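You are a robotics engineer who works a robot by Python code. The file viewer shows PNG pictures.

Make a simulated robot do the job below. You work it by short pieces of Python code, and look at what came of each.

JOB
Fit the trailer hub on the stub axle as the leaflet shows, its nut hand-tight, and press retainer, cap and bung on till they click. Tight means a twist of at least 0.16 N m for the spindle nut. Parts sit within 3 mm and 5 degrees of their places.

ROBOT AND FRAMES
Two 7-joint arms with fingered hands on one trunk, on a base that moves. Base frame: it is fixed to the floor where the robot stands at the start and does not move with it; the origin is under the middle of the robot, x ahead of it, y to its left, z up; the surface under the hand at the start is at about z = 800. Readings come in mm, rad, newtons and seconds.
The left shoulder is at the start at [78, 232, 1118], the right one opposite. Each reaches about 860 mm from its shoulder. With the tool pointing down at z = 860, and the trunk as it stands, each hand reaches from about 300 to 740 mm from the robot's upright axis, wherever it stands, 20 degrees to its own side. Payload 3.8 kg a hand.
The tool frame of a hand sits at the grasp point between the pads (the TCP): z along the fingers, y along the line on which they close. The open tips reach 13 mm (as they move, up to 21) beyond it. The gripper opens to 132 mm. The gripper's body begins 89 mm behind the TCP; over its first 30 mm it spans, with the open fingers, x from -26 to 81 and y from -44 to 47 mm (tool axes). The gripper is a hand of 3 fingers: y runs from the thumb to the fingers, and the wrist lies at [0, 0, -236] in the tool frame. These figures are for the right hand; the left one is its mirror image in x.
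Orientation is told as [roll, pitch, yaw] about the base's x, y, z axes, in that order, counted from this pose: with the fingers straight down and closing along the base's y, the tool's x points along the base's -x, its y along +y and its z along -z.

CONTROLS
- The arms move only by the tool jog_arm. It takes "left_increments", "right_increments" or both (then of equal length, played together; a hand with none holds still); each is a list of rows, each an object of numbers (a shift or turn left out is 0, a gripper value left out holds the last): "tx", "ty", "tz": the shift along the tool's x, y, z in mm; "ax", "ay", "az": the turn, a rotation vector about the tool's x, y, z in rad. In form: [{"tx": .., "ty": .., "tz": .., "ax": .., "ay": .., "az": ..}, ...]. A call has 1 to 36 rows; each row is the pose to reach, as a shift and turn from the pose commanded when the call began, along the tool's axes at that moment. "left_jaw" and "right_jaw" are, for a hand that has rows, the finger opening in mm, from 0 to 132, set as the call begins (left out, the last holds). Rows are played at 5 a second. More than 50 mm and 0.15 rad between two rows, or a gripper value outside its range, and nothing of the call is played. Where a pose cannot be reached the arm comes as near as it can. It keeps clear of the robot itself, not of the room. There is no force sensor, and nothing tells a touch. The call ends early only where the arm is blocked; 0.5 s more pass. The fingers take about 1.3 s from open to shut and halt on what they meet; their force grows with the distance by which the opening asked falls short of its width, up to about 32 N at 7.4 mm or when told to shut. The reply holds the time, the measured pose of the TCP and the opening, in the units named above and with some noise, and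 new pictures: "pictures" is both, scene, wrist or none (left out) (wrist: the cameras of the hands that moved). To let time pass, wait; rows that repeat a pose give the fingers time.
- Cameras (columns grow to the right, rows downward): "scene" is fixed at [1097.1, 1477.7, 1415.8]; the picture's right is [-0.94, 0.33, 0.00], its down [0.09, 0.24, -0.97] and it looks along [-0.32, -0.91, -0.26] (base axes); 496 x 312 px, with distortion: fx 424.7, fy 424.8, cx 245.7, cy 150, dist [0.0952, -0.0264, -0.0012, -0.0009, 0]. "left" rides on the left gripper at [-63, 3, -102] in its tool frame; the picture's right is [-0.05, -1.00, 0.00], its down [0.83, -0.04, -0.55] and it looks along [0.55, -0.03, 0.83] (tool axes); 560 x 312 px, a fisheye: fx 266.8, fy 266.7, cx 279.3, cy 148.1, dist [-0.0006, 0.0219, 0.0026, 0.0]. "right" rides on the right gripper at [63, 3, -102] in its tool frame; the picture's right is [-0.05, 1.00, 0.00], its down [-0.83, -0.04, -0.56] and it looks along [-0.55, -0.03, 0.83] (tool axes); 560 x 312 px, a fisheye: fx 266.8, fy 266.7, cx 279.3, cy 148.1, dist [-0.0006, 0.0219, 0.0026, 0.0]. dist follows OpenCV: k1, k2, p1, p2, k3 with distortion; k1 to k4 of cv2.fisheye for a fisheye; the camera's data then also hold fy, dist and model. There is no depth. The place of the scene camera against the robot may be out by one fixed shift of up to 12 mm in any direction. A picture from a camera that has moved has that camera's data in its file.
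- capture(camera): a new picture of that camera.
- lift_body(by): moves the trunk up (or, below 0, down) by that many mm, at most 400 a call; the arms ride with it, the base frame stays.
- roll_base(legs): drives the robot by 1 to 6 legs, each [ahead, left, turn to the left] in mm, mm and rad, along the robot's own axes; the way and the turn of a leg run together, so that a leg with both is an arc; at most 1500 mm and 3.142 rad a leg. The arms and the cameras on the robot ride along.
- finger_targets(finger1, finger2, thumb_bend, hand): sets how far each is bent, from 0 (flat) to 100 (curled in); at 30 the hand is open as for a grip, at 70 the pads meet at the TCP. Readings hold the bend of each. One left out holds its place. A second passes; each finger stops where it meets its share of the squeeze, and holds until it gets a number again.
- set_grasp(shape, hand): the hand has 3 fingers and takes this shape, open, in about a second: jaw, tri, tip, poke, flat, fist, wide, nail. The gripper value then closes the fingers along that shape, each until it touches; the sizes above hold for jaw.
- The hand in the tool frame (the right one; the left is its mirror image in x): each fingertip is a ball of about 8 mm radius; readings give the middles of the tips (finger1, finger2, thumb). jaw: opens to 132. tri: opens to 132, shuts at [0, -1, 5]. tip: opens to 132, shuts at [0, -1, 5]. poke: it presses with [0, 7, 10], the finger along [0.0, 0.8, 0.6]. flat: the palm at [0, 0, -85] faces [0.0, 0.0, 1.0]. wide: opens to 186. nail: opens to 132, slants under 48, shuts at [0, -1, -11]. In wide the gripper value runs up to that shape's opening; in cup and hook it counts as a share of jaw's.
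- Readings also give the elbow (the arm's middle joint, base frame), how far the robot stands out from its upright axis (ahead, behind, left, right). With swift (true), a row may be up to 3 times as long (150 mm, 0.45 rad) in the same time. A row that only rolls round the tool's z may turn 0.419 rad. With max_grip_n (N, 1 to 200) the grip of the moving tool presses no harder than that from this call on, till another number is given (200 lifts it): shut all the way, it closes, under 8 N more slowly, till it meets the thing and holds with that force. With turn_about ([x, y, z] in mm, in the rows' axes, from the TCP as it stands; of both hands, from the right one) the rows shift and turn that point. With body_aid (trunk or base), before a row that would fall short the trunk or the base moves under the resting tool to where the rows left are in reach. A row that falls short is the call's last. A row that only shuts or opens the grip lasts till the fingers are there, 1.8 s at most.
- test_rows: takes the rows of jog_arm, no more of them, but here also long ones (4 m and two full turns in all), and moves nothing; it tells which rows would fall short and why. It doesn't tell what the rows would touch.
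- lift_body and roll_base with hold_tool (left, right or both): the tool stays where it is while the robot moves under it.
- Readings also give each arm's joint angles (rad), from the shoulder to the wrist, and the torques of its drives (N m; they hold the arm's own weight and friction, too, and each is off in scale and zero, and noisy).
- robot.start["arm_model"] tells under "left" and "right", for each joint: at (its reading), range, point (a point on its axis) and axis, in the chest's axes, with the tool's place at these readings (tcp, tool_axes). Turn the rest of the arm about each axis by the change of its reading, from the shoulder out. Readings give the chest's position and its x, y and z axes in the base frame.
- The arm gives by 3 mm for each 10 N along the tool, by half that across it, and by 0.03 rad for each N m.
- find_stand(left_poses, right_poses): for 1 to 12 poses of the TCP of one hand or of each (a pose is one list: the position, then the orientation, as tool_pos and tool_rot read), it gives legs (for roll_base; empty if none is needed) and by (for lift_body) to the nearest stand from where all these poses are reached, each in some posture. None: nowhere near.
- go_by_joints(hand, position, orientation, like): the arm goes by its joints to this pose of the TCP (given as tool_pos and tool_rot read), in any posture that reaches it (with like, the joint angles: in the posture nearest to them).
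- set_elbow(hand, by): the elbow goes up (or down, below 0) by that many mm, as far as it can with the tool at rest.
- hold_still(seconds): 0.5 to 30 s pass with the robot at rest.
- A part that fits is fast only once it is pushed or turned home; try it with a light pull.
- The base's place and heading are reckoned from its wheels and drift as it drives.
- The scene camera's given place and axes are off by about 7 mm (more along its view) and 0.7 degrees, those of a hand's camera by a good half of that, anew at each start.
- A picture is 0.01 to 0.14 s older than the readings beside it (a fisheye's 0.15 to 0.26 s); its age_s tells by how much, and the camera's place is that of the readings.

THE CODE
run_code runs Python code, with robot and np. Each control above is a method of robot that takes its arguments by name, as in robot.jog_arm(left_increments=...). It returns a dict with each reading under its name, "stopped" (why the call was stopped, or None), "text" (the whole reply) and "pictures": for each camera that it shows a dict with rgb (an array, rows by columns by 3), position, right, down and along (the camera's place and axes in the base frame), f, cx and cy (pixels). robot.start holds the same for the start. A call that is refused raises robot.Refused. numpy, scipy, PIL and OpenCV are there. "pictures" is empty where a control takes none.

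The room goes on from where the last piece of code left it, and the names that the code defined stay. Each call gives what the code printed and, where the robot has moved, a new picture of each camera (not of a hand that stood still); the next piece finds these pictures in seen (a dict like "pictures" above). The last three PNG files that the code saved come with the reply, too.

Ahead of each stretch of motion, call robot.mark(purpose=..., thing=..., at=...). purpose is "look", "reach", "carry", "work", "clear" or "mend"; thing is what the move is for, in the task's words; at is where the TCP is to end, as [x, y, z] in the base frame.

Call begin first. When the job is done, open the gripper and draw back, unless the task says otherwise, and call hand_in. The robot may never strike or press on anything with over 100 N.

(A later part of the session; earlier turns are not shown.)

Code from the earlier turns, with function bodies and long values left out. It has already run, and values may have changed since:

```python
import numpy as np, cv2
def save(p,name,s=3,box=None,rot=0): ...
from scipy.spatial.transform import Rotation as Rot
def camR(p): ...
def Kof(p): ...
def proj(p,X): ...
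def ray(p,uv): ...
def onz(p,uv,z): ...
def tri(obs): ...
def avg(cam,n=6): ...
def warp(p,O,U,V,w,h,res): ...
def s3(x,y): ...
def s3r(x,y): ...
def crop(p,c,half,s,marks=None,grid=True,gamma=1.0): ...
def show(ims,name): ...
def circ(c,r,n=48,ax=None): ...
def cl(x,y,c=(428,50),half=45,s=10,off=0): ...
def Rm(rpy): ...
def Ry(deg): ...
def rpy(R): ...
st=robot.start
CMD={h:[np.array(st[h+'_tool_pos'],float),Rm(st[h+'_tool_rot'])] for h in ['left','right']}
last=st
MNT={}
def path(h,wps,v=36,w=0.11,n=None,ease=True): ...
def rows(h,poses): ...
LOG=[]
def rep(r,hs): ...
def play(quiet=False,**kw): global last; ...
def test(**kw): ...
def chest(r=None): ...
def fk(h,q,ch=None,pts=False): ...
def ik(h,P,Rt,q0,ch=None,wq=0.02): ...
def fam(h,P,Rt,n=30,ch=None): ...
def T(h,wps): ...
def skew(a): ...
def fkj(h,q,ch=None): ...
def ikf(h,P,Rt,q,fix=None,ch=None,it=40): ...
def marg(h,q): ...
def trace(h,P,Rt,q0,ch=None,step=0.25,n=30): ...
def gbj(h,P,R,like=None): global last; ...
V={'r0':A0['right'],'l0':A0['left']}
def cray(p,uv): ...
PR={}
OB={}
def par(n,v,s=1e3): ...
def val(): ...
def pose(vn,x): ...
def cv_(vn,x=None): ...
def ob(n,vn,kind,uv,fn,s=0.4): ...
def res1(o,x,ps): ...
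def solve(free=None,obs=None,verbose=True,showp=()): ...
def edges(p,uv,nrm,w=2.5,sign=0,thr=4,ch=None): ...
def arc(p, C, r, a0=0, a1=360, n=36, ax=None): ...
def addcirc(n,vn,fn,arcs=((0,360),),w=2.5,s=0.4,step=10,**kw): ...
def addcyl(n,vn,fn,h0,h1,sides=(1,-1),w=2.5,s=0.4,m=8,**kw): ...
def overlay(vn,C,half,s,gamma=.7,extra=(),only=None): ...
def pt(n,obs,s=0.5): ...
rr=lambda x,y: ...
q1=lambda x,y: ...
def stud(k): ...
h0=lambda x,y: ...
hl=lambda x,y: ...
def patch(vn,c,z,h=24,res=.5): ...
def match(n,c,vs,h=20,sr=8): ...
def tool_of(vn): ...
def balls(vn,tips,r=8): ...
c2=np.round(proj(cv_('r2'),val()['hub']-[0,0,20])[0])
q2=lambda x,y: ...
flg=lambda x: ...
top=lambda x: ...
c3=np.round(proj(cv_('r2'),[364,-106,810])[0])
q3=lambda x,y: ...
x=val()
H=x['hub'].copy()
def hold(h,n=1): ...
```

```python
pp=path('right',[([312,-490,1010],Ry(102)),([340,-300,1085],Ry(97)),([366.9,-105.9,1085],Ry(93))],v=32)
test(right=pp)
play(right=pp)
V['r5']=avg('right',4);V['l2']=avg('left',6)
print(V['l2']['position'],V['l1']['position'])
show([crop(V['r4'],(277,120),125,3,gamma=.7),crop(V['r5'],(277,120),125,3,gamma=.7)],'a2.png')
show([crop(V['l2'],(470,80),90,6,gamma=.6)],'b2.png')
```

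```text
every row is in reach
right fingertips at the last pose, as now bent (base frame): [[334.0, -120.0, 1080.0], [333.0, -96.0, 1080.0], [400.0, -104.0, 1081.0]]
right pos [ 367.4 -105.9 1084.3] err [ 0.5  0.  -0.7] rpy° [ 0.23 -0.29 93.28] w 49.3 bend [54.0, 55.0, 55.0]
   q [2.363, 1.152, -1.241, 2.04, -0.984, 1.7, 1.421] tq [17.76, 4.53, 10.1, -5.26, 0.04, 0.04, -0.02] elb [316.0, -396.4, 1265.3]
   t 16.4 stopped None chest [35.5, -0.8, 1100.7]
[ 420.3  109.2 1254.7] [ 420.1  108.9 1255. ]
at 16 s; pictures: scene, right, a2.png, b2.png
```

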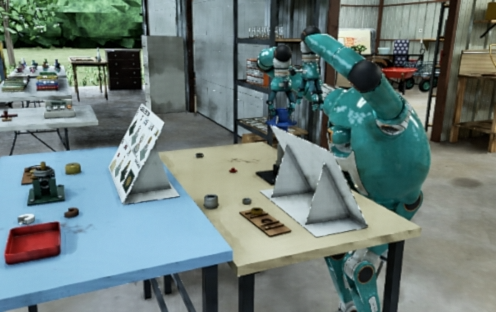

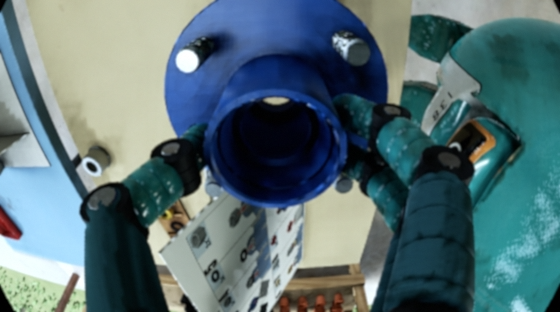

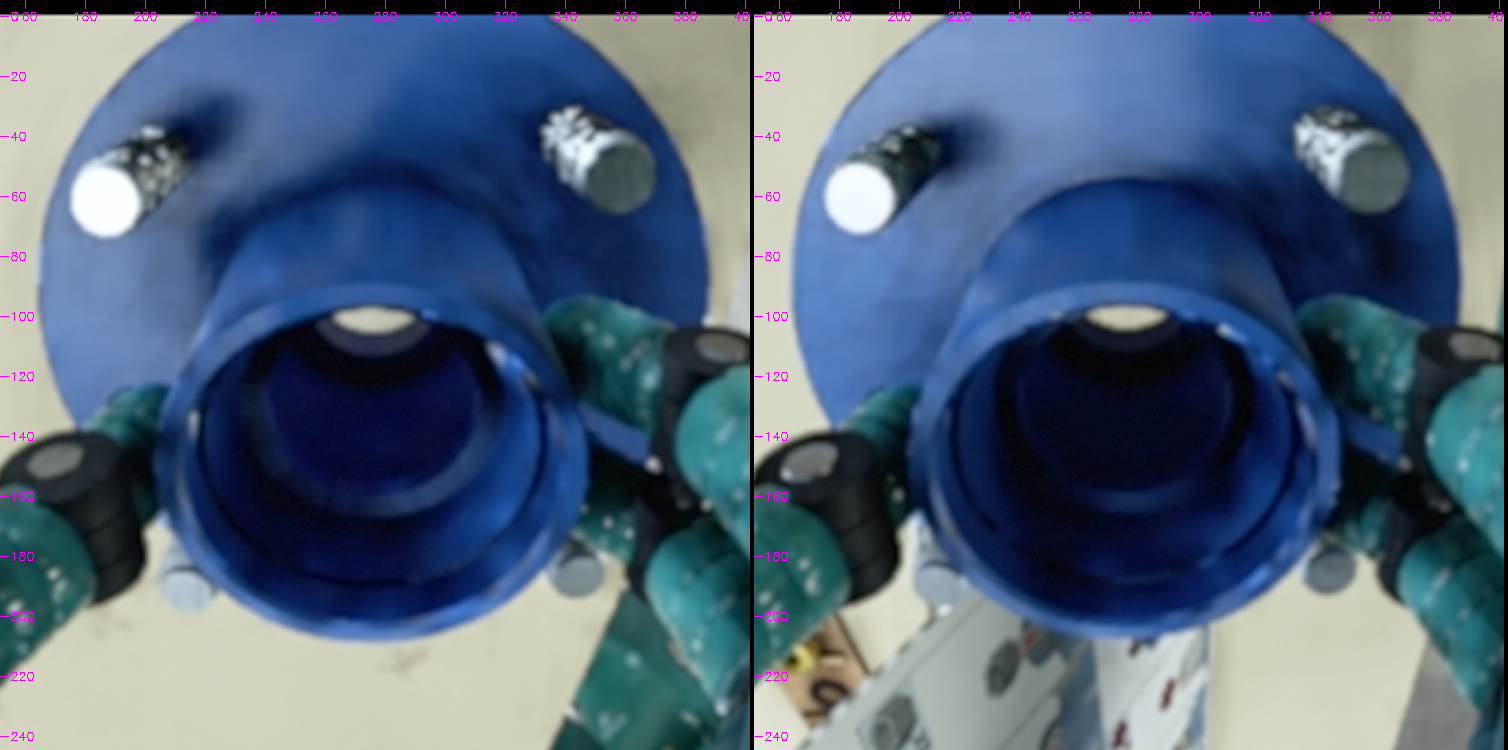

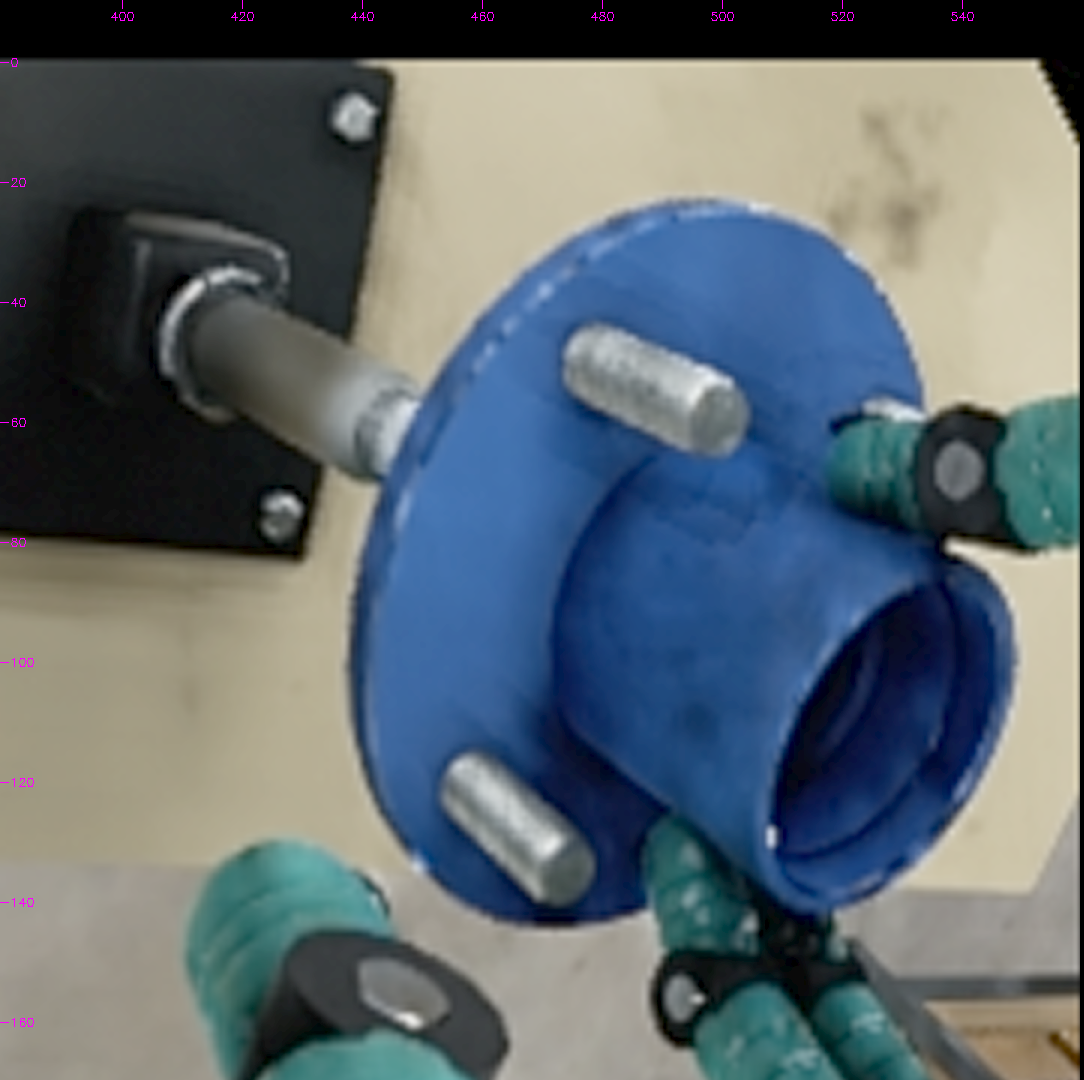

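```python
def hubmodel(n,C,yaw):
    par(n,C);par(n+'t',[0,0],.03);par(n+'y',yaw)
    def Rh(x): return cv2.Rodrigues(np.r_[x[n+'t'],0.])[0]
    top=lambda x:(x[n],x['rb'],Rh(x)[:,2])
    fl=lambda x:(x[n]+Rh(x)[:,2]*x['zf'],x['rf'],Rh(x)[:,2])
    sd=lambda k:(lambda x: x[n]+Rh(x)@np.array([x['rs']*np.cos(np.radians(x[n+'y']+90*k)),x['rs']*np.sin(np.radians(x[n+'y']+90*k)),x['zs']]))
    return top,fl,sd,Rh
def addstuds(n,vn,sd,uvs,s=.5):
    x=val()
    for uv in uvs:
        k=int(np.argmin([np.linalg.norm(proj(cv_(vn),sd(k)(x))[0]-uv) for k in range(4)]));ob(n+'s%d'%k,vn,'pt',uv,sd(k),s)
top5,fl5,sd5,Rh5=hubmodel('h5',[367.9,-105.9,1099.5],48)
k5=lambda x,y: cl(x,y,(277,120),125,3,754);kl=lambda x,y: cl(x,y,(470,80),90,6)
addstuds('h5','r5',sd5,[k5(860,199),k5(1373,175),k5(940,583),k5(1329,571)]);addstuds('h5','l2',sd5,[kl(719,412),kl(566,868)],.6)
for n,uv in dict(b_fr=kl(353,118),b_nr=kl(282,515)).items(): ob(n,'l2','pt',uv,lambda x,n=n:x[n],.4)
solve(verbose=False,showp=['h5','h5t'])
for it in range(2):
    addcirc('h5f','r5',fl5,[(42,110),(250,318)],s=.3,w=3);addcirc('h5f','l2',fl5,[(70,140),(235,290)],s=.3,w=3)
    addcirc('h5t','r5',top5,[(150,195),(255,275)],s=.5,w=3,step=6);addcirc('h5t','l2',top5,[(130,230)],s=.3,w=3)
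    addcirc('fl','r3',flg,[(42,110),(250,318)],s=.3,w=3)
    solve(verbose=False)
par('rsp',13);par('rth',9.5);par('rtip',8)
axl=lambda x:(np.r_[x['tip'][:2],900.],x['rsp'])
for it in range(2):
    addcyl('sp','l0',axl,-8,30,s=.3);addcyl('sp','l2',axl,-8,30,s=.3)
    addcyl('th','l0',lambda x:(x['tip']-[0,0,15],x['rth']),-6,8,s=.3)
    addcirc('tipc','l0',lambda x:(x['tip'],x['rtip']),step=20,s=.3,w=2)
    solve(verbose=it==1,showp=['h5','h5t','h5y','tip','rsp','rth','rtip','he_r','he_l','zt','zf','rb'] if it else [])
x=val();print('hub bottom',x['h5']-Rh5(x)[:,2]*96,'tool',tool_of('r5')[0],np.degrees(rpy(tool_of('r5')[1])))
show([overlay('l2',(470,80),90,6,.6),overlay('l0',(428,50),45,10,.6)],'a3.png')
```

```text
h5 [ 368.34 -105.19 1101.56] +- [0.6  0.62 1.89]
h5t [0.01 0.  ] +- [0.01 0.01]
rms {'tip@l0': 0.15, 'tip@r0': 0.15, 'b_fr@l0': 0.06, 'b_fr@r0': 0.23, 'b_nr@l0': 0.09, 'b_nr@r0': 0.14, 'b_nl@l0': 0.15, 'b_nl@r0': 0.22, 'stud0@r1': 0.25, 'stud1@r1': 0.02, 'stud2@r1': 0.04, 'stud3@r1': 0.19, 'stud0@r0': 0.15, 'stud1@r0': 0.56, 'stud2@r0': 0.66, 'stud3@r0': 0.52, 'stud0@l0': 0.16, 'stud1@l0': 0.62, 'fl@r1': 0.26, 'fl@r0': 0.91, 't1@r1': 0.06, 't1@r0': 0.04, 't2@r1': 0.51, 't2@r0': 0.28, 't3@r1': 0.15, 't3@r0': 0.16, 't4@r1': 0.01, 'brg0@r1': 0.25, 'brg0@r0': 0.64, 'stud3@r2': 0.24, 'stud2@r2': 0.45, 'stud1@r2': 0.09, 'stud0@r2': 0.14, 'fl@r2': 0.17, 'top@r2': 0.59, 'top@r1': 1.17, 't2@r2': 0.62, 't3@r2': 0.36, 't1@l0': 0.08, 't2@l0': 0.04, 't3@l0': 0.16, 'b_fr@r2': 0.08, 'b_nr@r2': 0.26, 'b_nl@r2': 0.03, 'b_fl@r0': 0.2, 'b_fl@r2': 0.2, 'h5s3@r5': 0.58, 'h5s2@r5': 0.05, 'h5s0@r5': 0.02, 'h5s1@r5': 0.22, 'h5s0@l2': 0.51, 'h5s1@l2': 0.4, 'b_fr@l2': 0.1, 'b_nr@l2': 0.23, 'h5f@r5': 0.27, 'h5f@l2': 0.77, 'h5t@r5': 2.2, 'h5t@l2': 0.14, 'fl@r3': 0.48, 'sp@l0': 0.8, 'sp@l2':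 0.24, 'th@l0': 0.79, 'tipc@l0': 0.43}
h5 [ 367.8  -105.65 1101.56] +- [0.53 0.56 1.51]
h5t [0.02 0.  ] +- [0. 0.]
h5y [47.48] +- [0.2]
tip [ 366.09 -103.98  985.77] +- [0.53 0.8  1.72]
rsp [13.82] +- [0.14]
rth [8.47] +- [0.2]
rtip [7.42] +- [0.17]
he_r [ 0.34  0.05 -0.56 -8.74  9.05  4.25] +- [0.53 1.   1.26 1.97 1.62 1.72]
he_l [-2.79 -1.83  1.66 -0.74  5.07  0.55] +- [1.13 1.12 1.39 2.18 2.16 2.31]
zt [803.7] +- [1.66]
zf [-52.36] +- [0.42]
rb [28.59] +- [0.25]
hub bottom [ 367.54 -103.82 1005.58] tool [ 369.66 -103.72 1085.29] [ 0.2  -0.05 93.24]
at 16 s; pictures: a3.png
```

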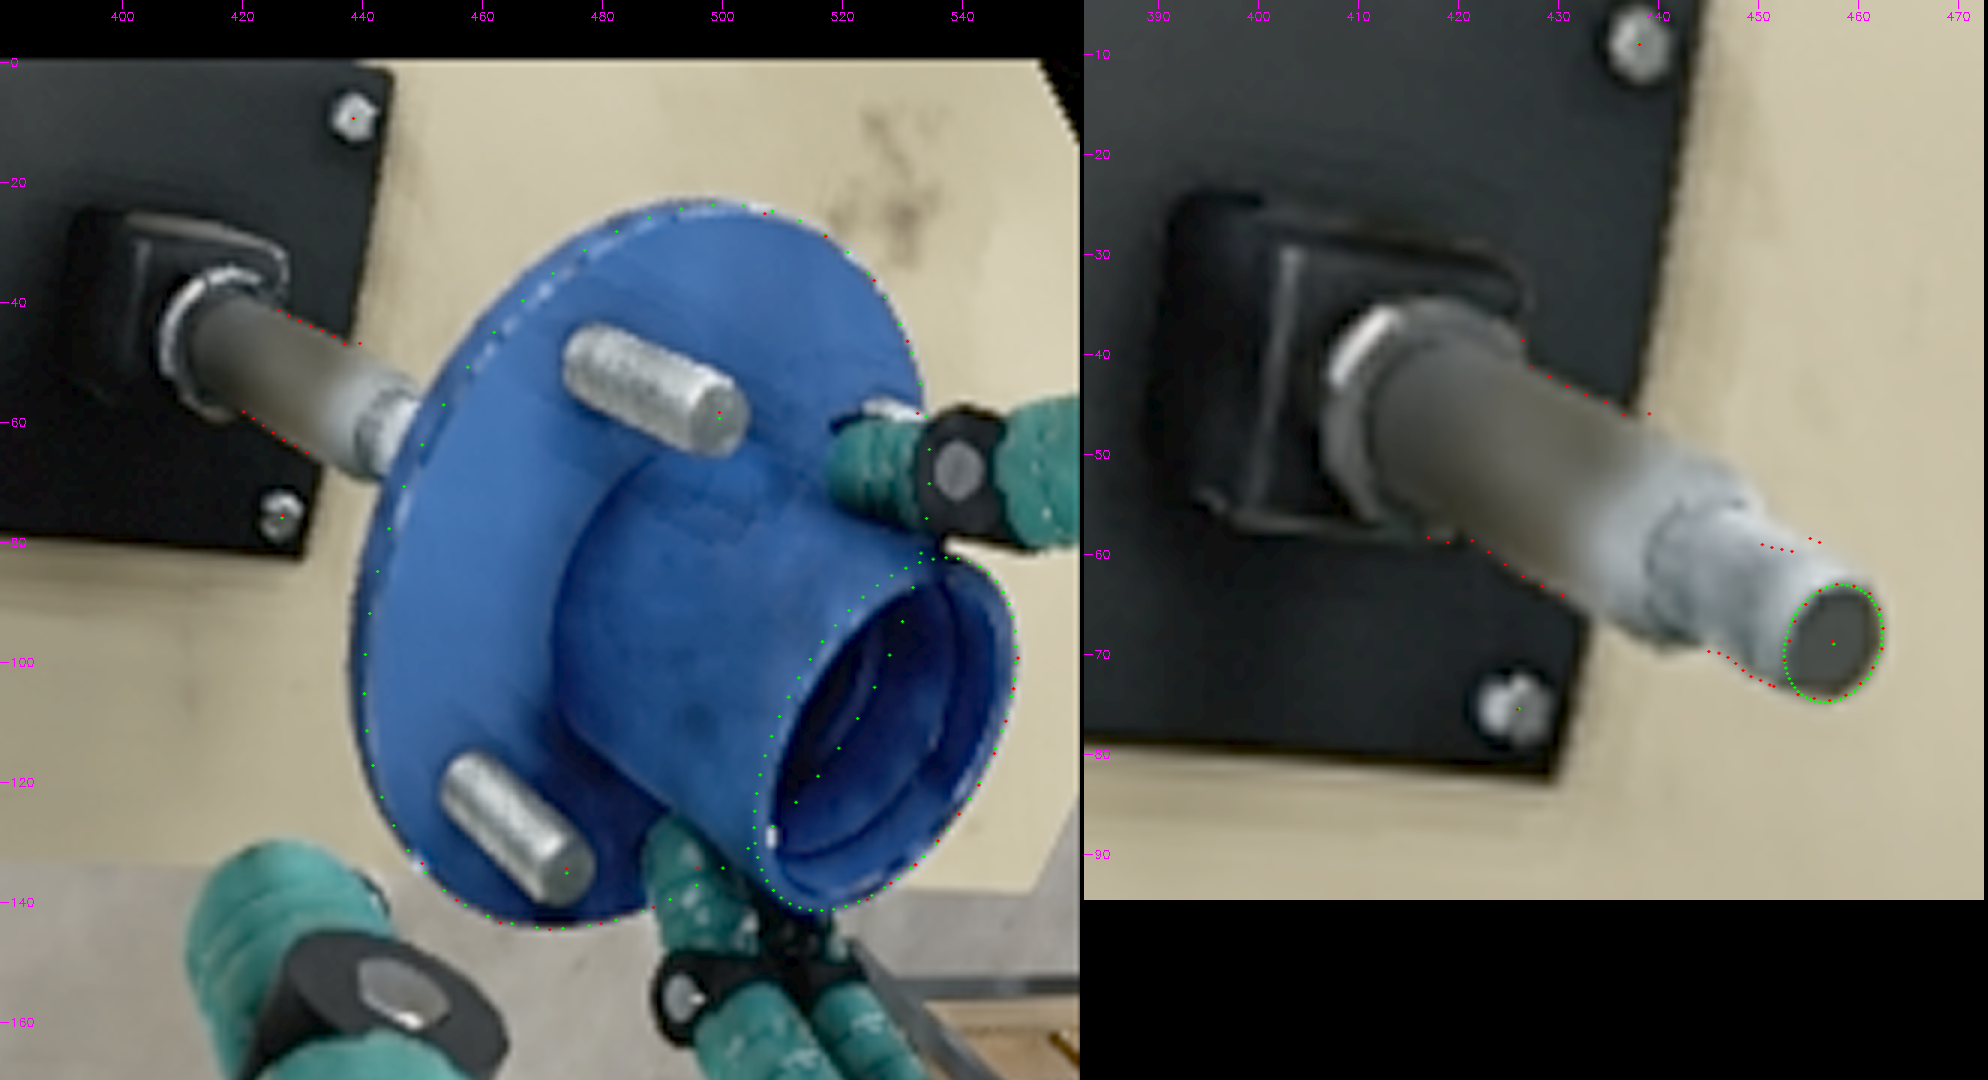

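```python
for vn,r in [('r0',st),('r1',LOG[0]),('r2',LOG[1]),('r3',LOG[3]),('r4',LOG[4]),('r5',LOG[5])]:
    Rt=Rm(r['right_tool_rot']);print(vn,Rt.T@(V[vn]['position']-r['right_tool_pos']),1000*Rot.from_matrix((Rt.T@camR(V[vn]))@MNT['right'][1].T).as_rotvec())
for vn,r in [('l0',st),('l1',LOG[0]),('l2',LOG[5])]:
    Rt=Rm(r['left_tool_rot']);print(vn,Rt.T@(V[vn]['position']-r['left_tool_pos']),1000*Rot.from_matrix((Rt.T@camR(V[vn]))@MNT['left'][1].T).as_rotvec())
def prune(th=1.0,keys=None):
    x=val()
    for k,o in list(OB.items()):
        if o[1]=='pt' or (keys and k not in keys): continue
        r=res1(o,x,{o[0]:pose(o[0],x)});m=np.abs(r)<th
        if m.sum()==0: del OB[k]
        elif not m.all(): OB[k]=(o[0],o[1],o[2][m],o[3],o[4],o[5][m])
for k in ['th@l0','fl@r3','h5t@r5','top@r1']: del OB[k]
addcirc('h5t','r5',top5,[(155,190)],s=.4,w=3,step=4)
prune(1.0)
solve(showp=['h5','h5t','h5y','tip','rsp','rtip','he_r','he_l','zt','zf','rb'])
x=val();print('hub bottom',x['h5']-Rh5(x)[:,2]*96,np.degrees(x['h5t']))
show([overlay('r5',(277,120),125,4,.6)],'a4.png')
```

```text
r0 [  63.81    5.33 -101.44] [-0. -0.  0.]
r1 [  62.61    4.48 -100.96] [1.34 0.24 2.47]
r2 [  64.04    2.8  -103.17] [0.93 0.64 2.27]
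r3 [  62.75    2.63 -100.91] [1.52 0.28 1.28]
r4 [  60.23    3.22 -100.77] [-0.97  2.31  0.26]
r5 [  61.34    3.05 -102.7 ] [0.43 4.1  0.64]
l0 [ -63.31    3.87 -102.46] [-0.  0. -0.]
l1 [ -63.51    3.77 -102.44] [-1.95  1.46 -0.12]
l2 [ -63.7     3.77 -103.06] [-0.98  0.3  -1.29]
rms {'tip@l0': 0.16, 'tip@r0': 0.17, 'b_fr@l0': 0.08, 'b_fr@r0': 0.25, 'b_nr@l0': 0.11, 'b_nr@r0': 0.14, 'b_nl@l0': 0.17, 'b_nl@r0': 0.23, 'stud0@r1': 0.25, 'stud1@r1': 0.02, 'stud2@r1': 0.05, 'stud3@r1': 0.18, 'stud0@r0': 0.22, 'stud1@r0': 0.62, 'stud2@r0': 0.73, 'stud3@r0': 0.62, 'stud0@l0': 0.2, 'stud1@l0': 0.78, 'fl@r1': 0.24, 'fl@r0': 0.84, 't1@r1': 0.06, 't1@r0': 0.03, 't2@r1': 0.47, 't2@r0': 0.25, 't3@r1': 0.14, 't3@r0': 0.15, 't4@r1': 0.01, 'brg0@r1': 0.24, 'brg0@r0': 0.59, 'stud3@r2': 0.33, 'stud2@r2': 0.31, 'stud1@r2': 0.07, 'stud0@r2': 0.16, 'fl@r2': 0.18, 'top@r2': 0.59, 't2@r2': 0.53, 't3@r2': 0.32, 't1@l0': 0.08, 't2@l0': 0.07, 't3@l0': 0.16, 'b_fr@r2': 0.11, 'b_nr@r2': 0.27, 'b_nl@r2': 0.02, 'b_fl@r0': 0.18, 'b_fl@r2': 0.18, 'h5s3@r5': 0.26, 'h5s2@r5': 0.27, 'h5s0@r5': 0.03, 'h5s1@r5': 0.1, 'h5s0@l2': 0.4, 'h5s1@l2': 0.25, 'b_fr@l2': 0.11, 'b_nr@l2': 0.25, 'h5f@r5': 0.25, 'h5f@l2': 0.27, 'h5t@l2': 0.12, 'sp@l0': 0.4, 'sp@l2': 0.24, 'tipc@l0': 0.16, 'h5t@r5': 0.11}
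h5 [ 368.47 -105.21 1102.3 ] +- [0.57 0.59 1.55]
h5t [0.01 0.01] +- [0. 0.]
h5y [47.53] +- [0.2]
tip [ 366.5  -104.75  986.09] +- [0.54 0.86 1.74]
rsp [13.73] +- [0.14]
rtip [7.34] +- [0.17]
he_r [-0.1   0.43 -0.02 -8.92  8.86  4.51] +- [0.56 1.04 1.27 2.01 1.66 1.77]
he_l [-1.89 -1.82  2.06  0.33  5.63  0.81] +- [1.21 1.13 1.41 2.25 2.2  2.34]
zt [804.45] +- [1.72]
zf [-51.99] +- [0.5]
rb [28.39] +- [0.38]
hub bottom [ 367.95 -103.78 1006.31] [0.85 0.31]
at 16 s; pictures: a4.png
```

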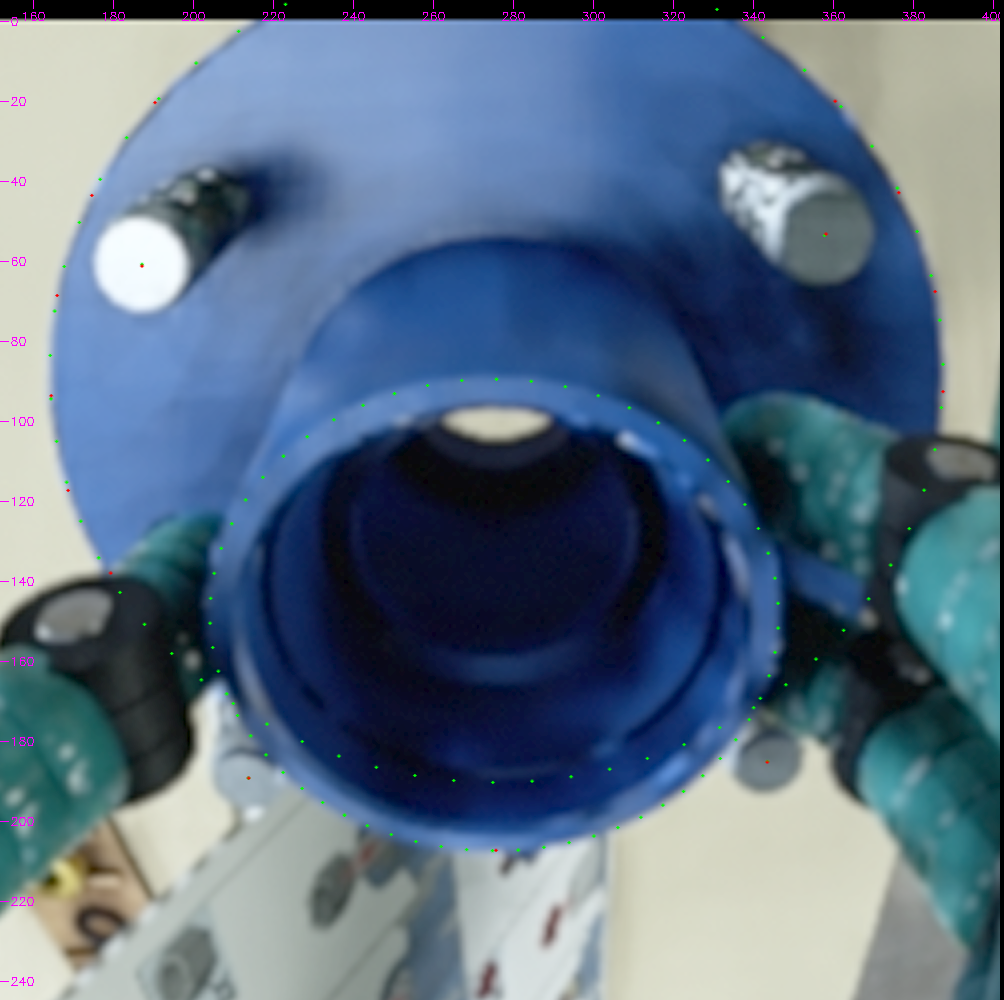

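```python
MNT['right']=(np.array([62.8,3.1,-101.8]),Rot.from_rotvec([.0007,.0012,.0012]).as_matrix()@MNT['right'][1]);MNT['left']=(np.array([-63.2,3.4,-102.3]),Rot.from_rotvec([-.001,.0006,-.0005]).as_matrix()@MNT['left'][1])
print(tool_of('r5')[0],CMD['right'][0])
x=val();ax=x['tip'][:2]
ex=[circ([*ax,z],r,30) for z,r in [(872,18),(950,12.5),(950,9.3),(862,22)]]
show([overlay('l0',(428,50),45,12,.6,ex,'zz'),overlay('l2',(428,50),45,12,.6,(),'zz')],'a5.png')
```

```text
[ 367.33 -104.73 1085.02] [ 366.9 -105.9 1085. ]
at 16 s; pictures: none, as the robot has not moved
```

View /workdir/runs/start0/a5.png

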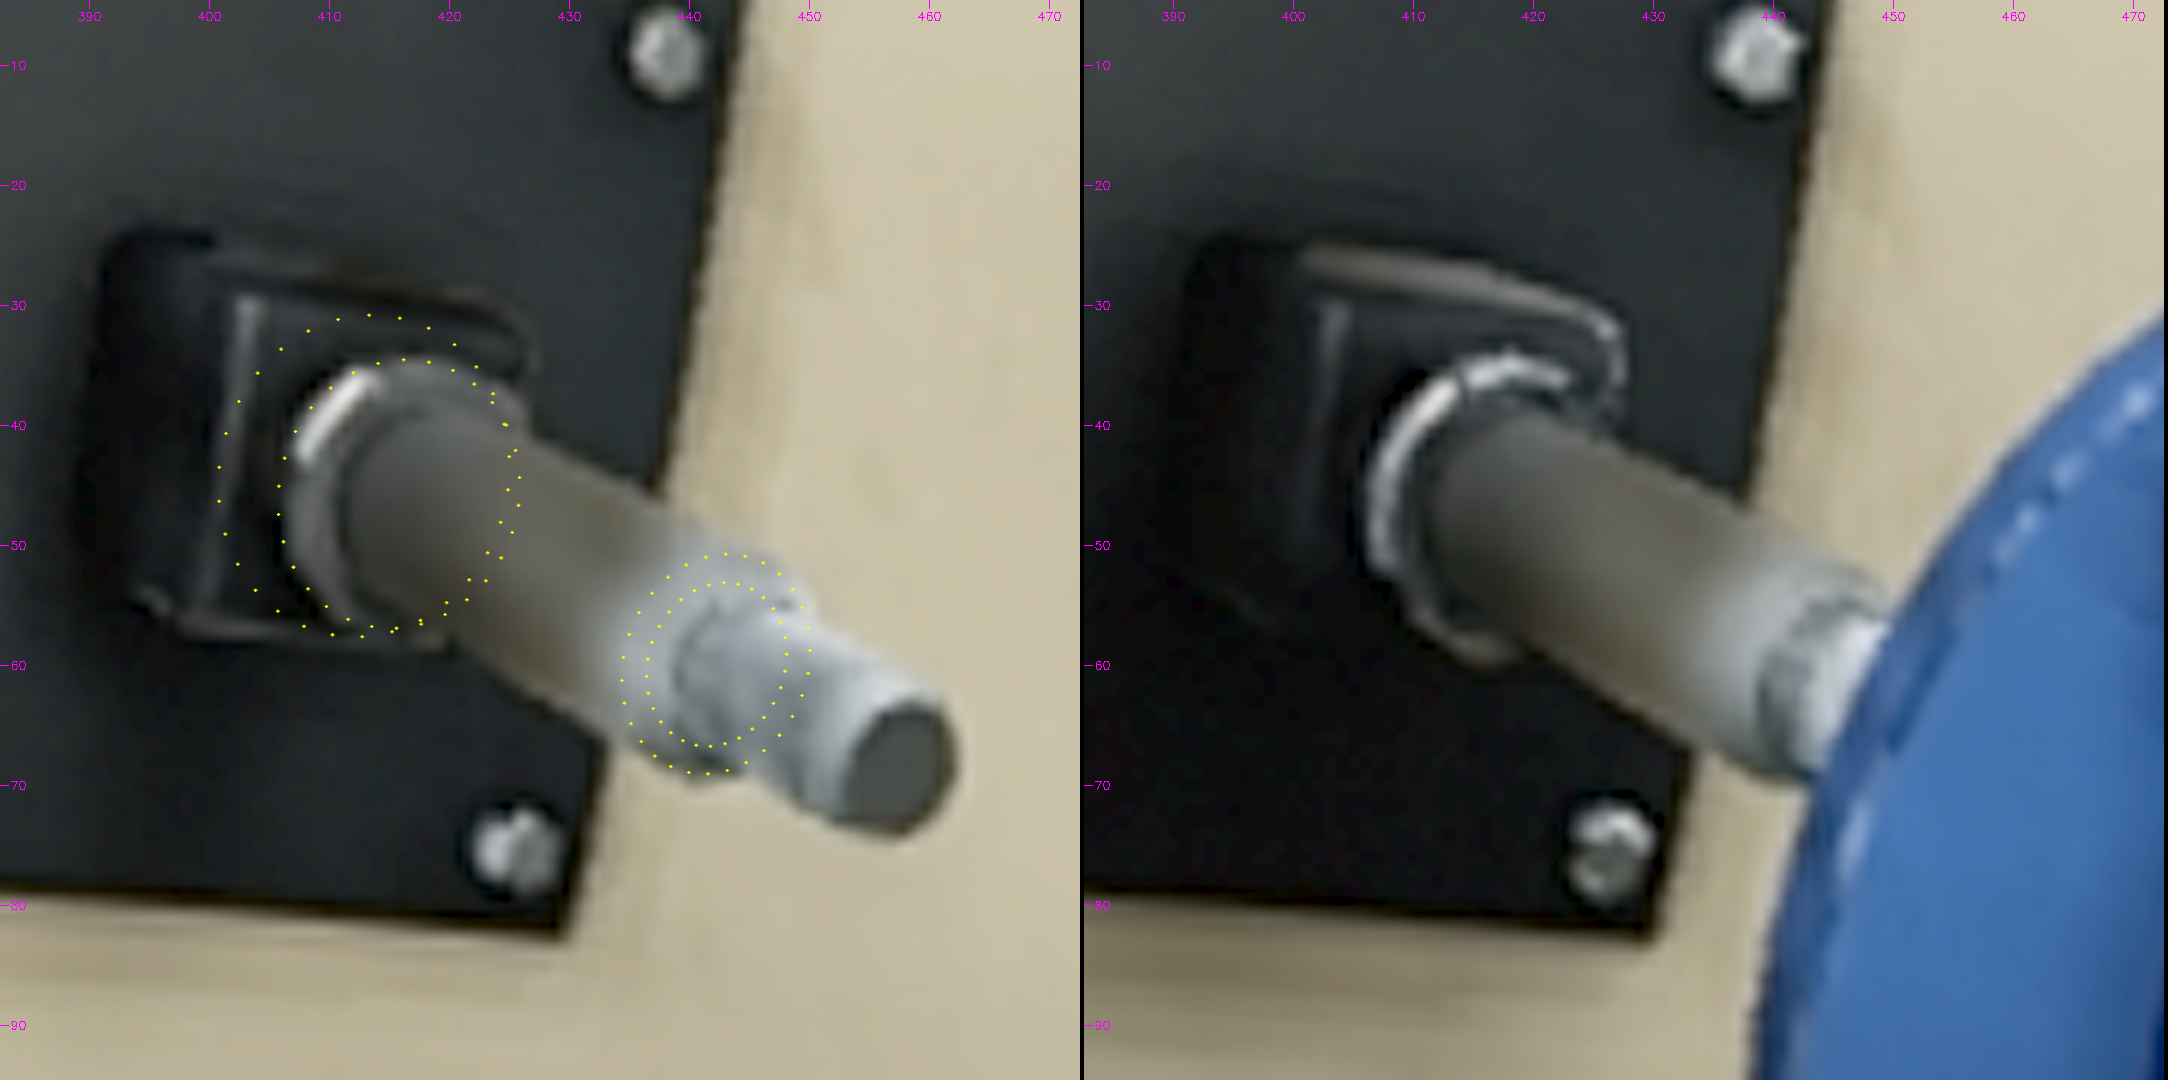

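```python
def force(h,r,r0):
    q=np.array(r[h+'_joint angles']);Jc=fkj(h,q,chest(r))[3]
    dt=np.array(r[h+'_joint torques'])-np.array(r0[h+'_joint torques'])
    W=1/np.array([.8,.8,.6,.5,.15,.15,.1])
    A=Jc[:3].T/1000
    return -np.linalg.lstsq(A*W[:,None],dt*W,rcond=None)[0]
print('weight',force('right',LOG[4],LOG[3]))
Rh_=Rot.from_rotvec(np.radians([-.7,-.25,0])).as_matrix()@Ry(93.3)
XY=np.array([366.9-1.7,-105.9+.6])
play(right=path('right',[([*XY,1075],Rh_),([*XY,1042],Rh_)],v=10))
r_free=last
V['r6']=avg('right',4);V['l3']=avg('left',6)
print(tool_of('r6')[0],np.degrees(rpy(tool_of('r6')[1])))
def fithub(n,rv,lv,C,yaw=47.6,larcs=[(70,110),(245,290)]):
    top,fl,sd,Rh=hubmodel(n,C,yaw);PR[n+'y'][2][:]=1
    fr=[n,n+'t',n+'y']
    for it in range(3):
        if rv:
            addcirc(n+'f',rv,fl,[(42,105),(255,318)],s=.3,w=3);addcirc(n+'t',rv,top,[(155,190)],s=.4,w=3,step=4)
        addcirc(n+'f',lv,fl,larcs,s=.3,w=3);addcirc(n+'t',lv,top,[(135,225)],s=.3,w=3)
        ks=[k for k in OB if k.split('@')[0] in (n+'f',n+'t')]
        solve(fr,ks,False);prune(.9,ks);solve(fr,ks,it==2,fr if it==2 else ())
    x=val();print('bottom',x[n]-Rh(x)[:,2]*96,'tilt',np.degrees(x[n+'t']),'tip',x['tip'])
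    return top,fl,sd,Rh
m6=fithub('h6','r6','l3',tool_of('r6')[0]+[1,-.3,17])
show([overlay('l3',(465,75),75,6,.6),overlay('r6',(277,120),125,4,.6)],'a6.png')
```

```text
weight [  0.2   -0.81 -15.35]
right pos [ 365.  -104.7 1042.2] err [-0.2  0.6  0.2] rpy° [-0.11  0.46 93.39] w 49.3 bend [54.0, 55.0, 55.0]
   q [2.3, 1.148, -1.276, 2.129, -1.063, 1.625, 1.461] tq [18.43, 4.26, 10.31, -4.83, 0.13, 0.2, 0.01] elb [320.8, -396.1, 1251.1]
   t 18.5 stopped None chest [35.5, -0.8, 1100.9]
[ 365.47 -104.2  1042.06] [-0.06  0.5  93.19]
rms {'h6f@r6': 0.36, 'h6t@r6': 0.54, 'h6f@l3': 0.41, 'h6t@l3': 0.17}
h6 [ 365.71 -104.43 1059.54] +- [0.43 0.3  0.12]
h6t [ 0.02 -0.01] +- [0.01 0.01]
h6y [47.6] +- [1.]
bottom [ 366.49 -102.92  963.56] tilt [ 0.9  -0.46] tip [ 366.5  -104.75  986.09]
at 19 s; pictures: scene, right, a6.png
```

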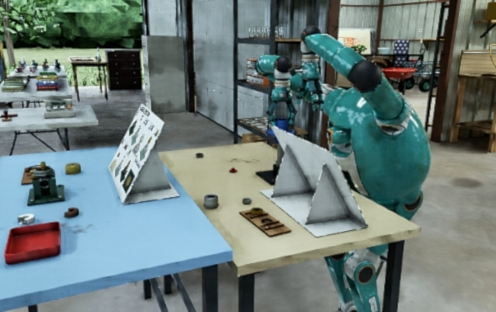

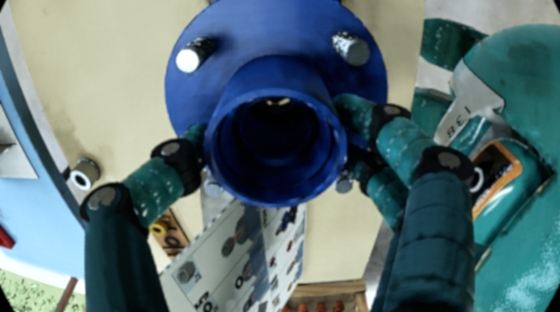

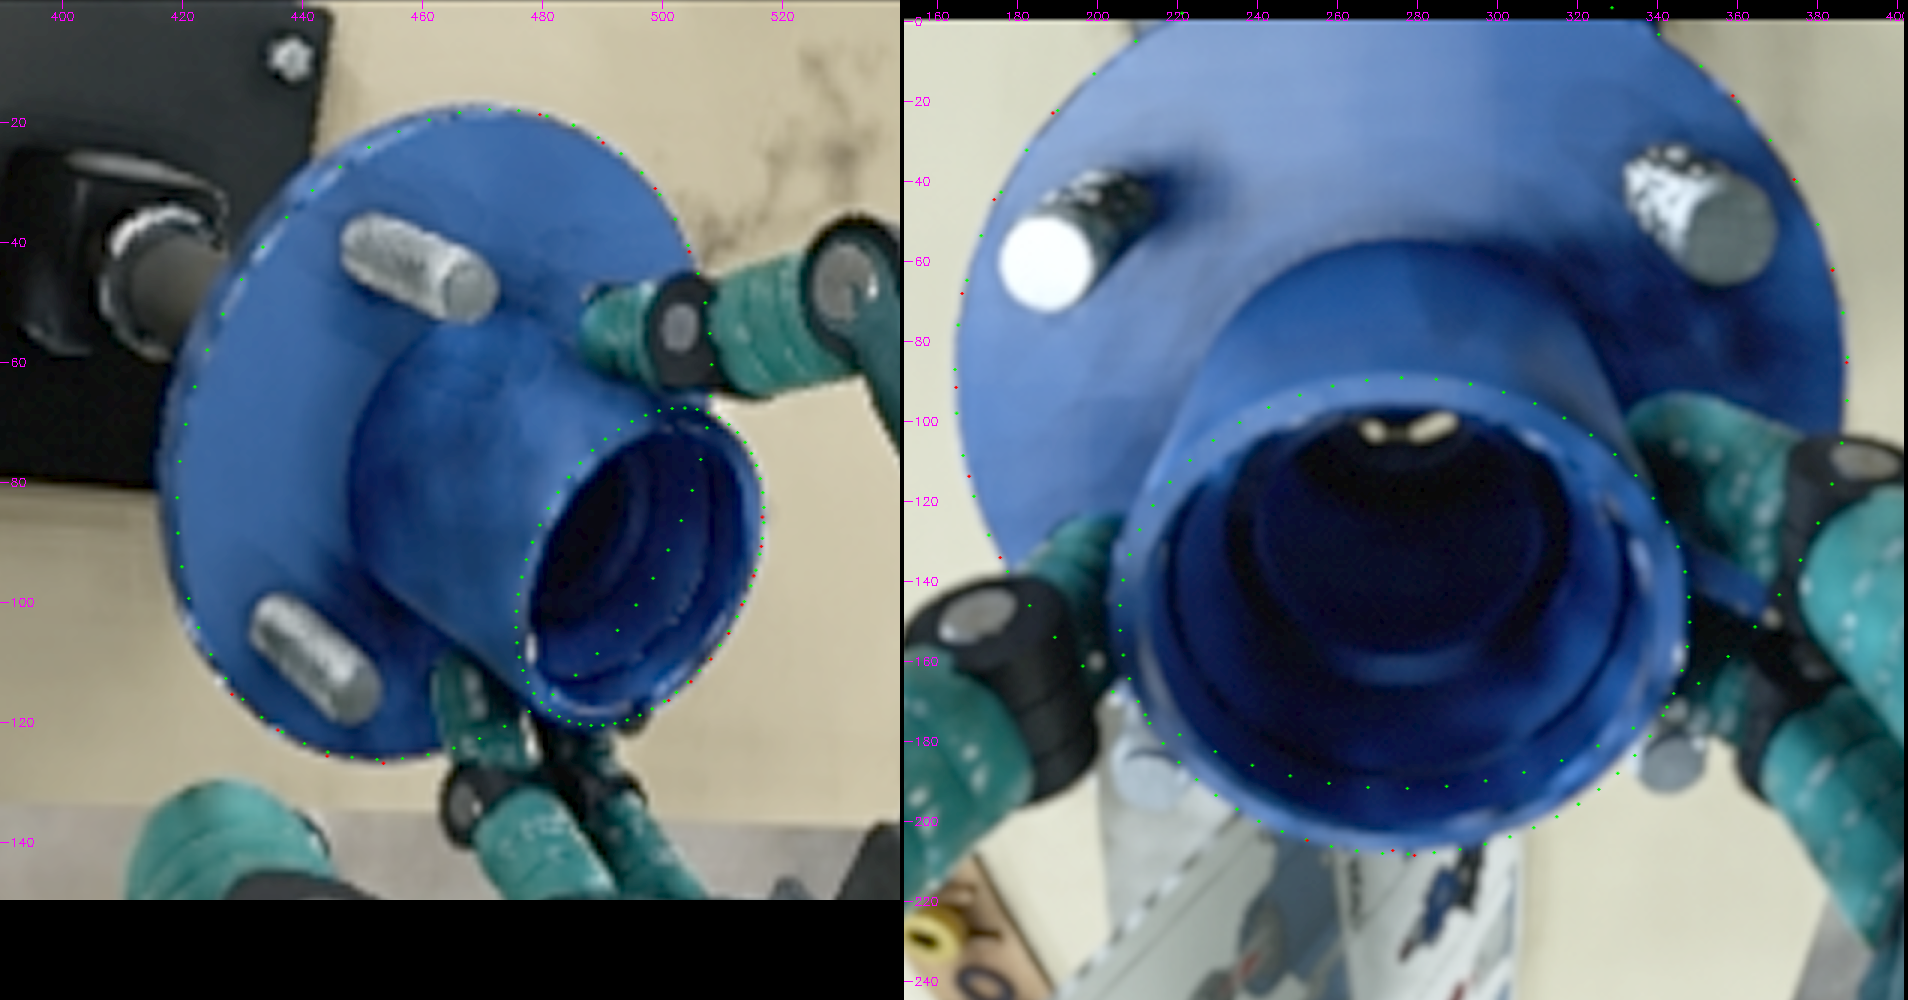

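```python
XY=XY+[0,-.6]
def down(h,z,v=4,ref=None,xy=None,R=None,quiet=True):
    p=CMD[h][0].copy();p[2]=z
    if xy is not None: p[:2]=xy
    r=play(quiet=True,**{h:path(h,[(p,R)],v=v)})
    F=force(h,r,ref) if ref else np.zeros(3)
    print('z %.1f'%z,'err',np.array(r[h+'_tool_pos'])-CMD[h][0],'F',F.round(1),'w',r[h+'_width'],'rpy',np.degrees(r[h+'_tool_rot']).round(1),r['stopped'] or '')
    return F,np.array(r[h+'_tool_pos'])-CMD[h][0]
F,e=down('right',1026,4,r_free,XY)
if F[2]<8 and e[2]<2:
    F,e=down('right',1012,4,r_free)
V['r7']=avg('right',2)
show([crop(V['r6'],(277,120),125,3,gamma=.6),crop(V['r7'],(277,120),125,3,gamma=.6)],'a7.png')
```

```text
z 1026.0 err [-0.1 -0.4  0.4] F [-0.5 -0.6  1.7] w 49.3 rpy [-0.1  0.5 93.4] 
z 1012.0 err [ 0.3 -0.2  1.3] F [-0.1 -0.6  3.3] w 49.1 rpy [-0.1  0.5 93.4]
at 22 s; pictures: scene, right, a7.png
```

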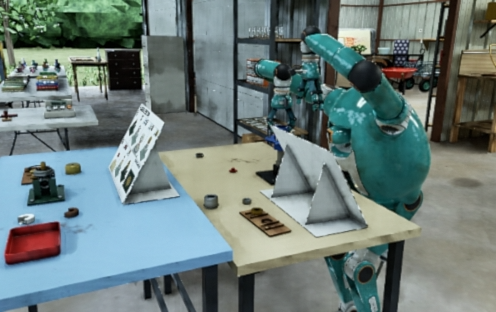

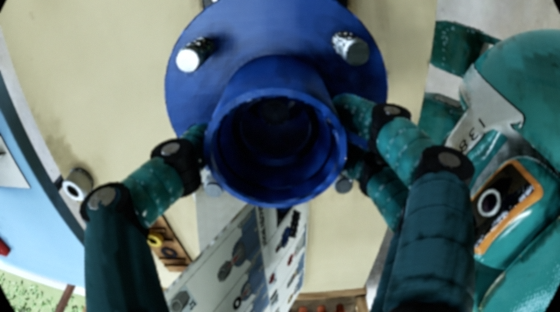

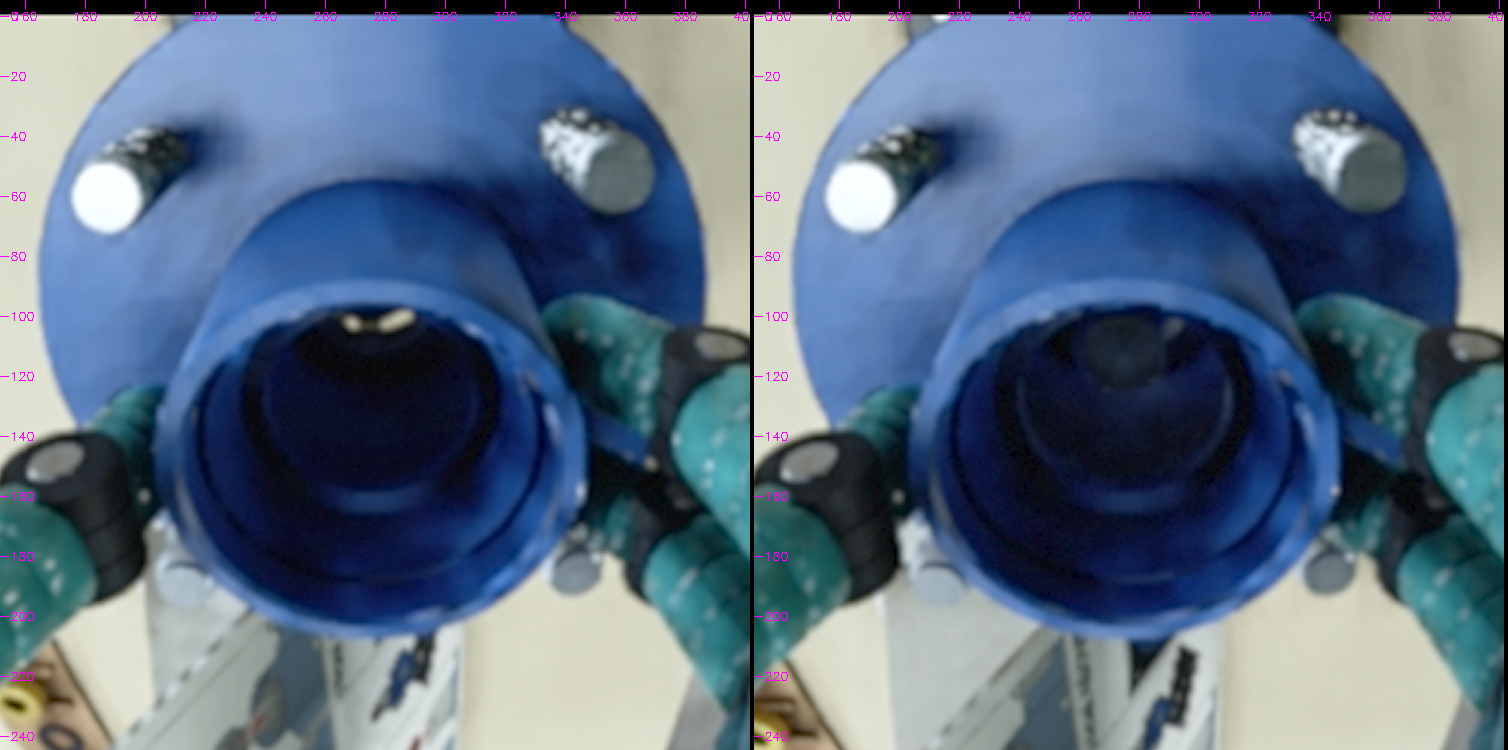

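```python
F,e=down('right',990,7,r_free)
if F[2]<10 and e[2]<2.5:
    F,e=down('right',960,7,r_free)
V['r8']=avg('right',4);V['l4']=avg('left',6)
show([crop(V['r8'],(277,120),125,4,gamma=.6),crop(V['l4'],(440,60),60,8,gamma=.6)],'a8.png')
```

```text
z 990.0 err [-1.2  0.4  0.5] F [1.6 0.4 2.5] w 48.8 rpy [-0.1  0.7 93.3] 
z 960.0 err [-0.6 -0.8  0.6] F [1.9 0.5 2.5] w 48.8 rpy [-0.1  0.7 93.3]
at 24 s; pictures: scene, right, a8.png
```

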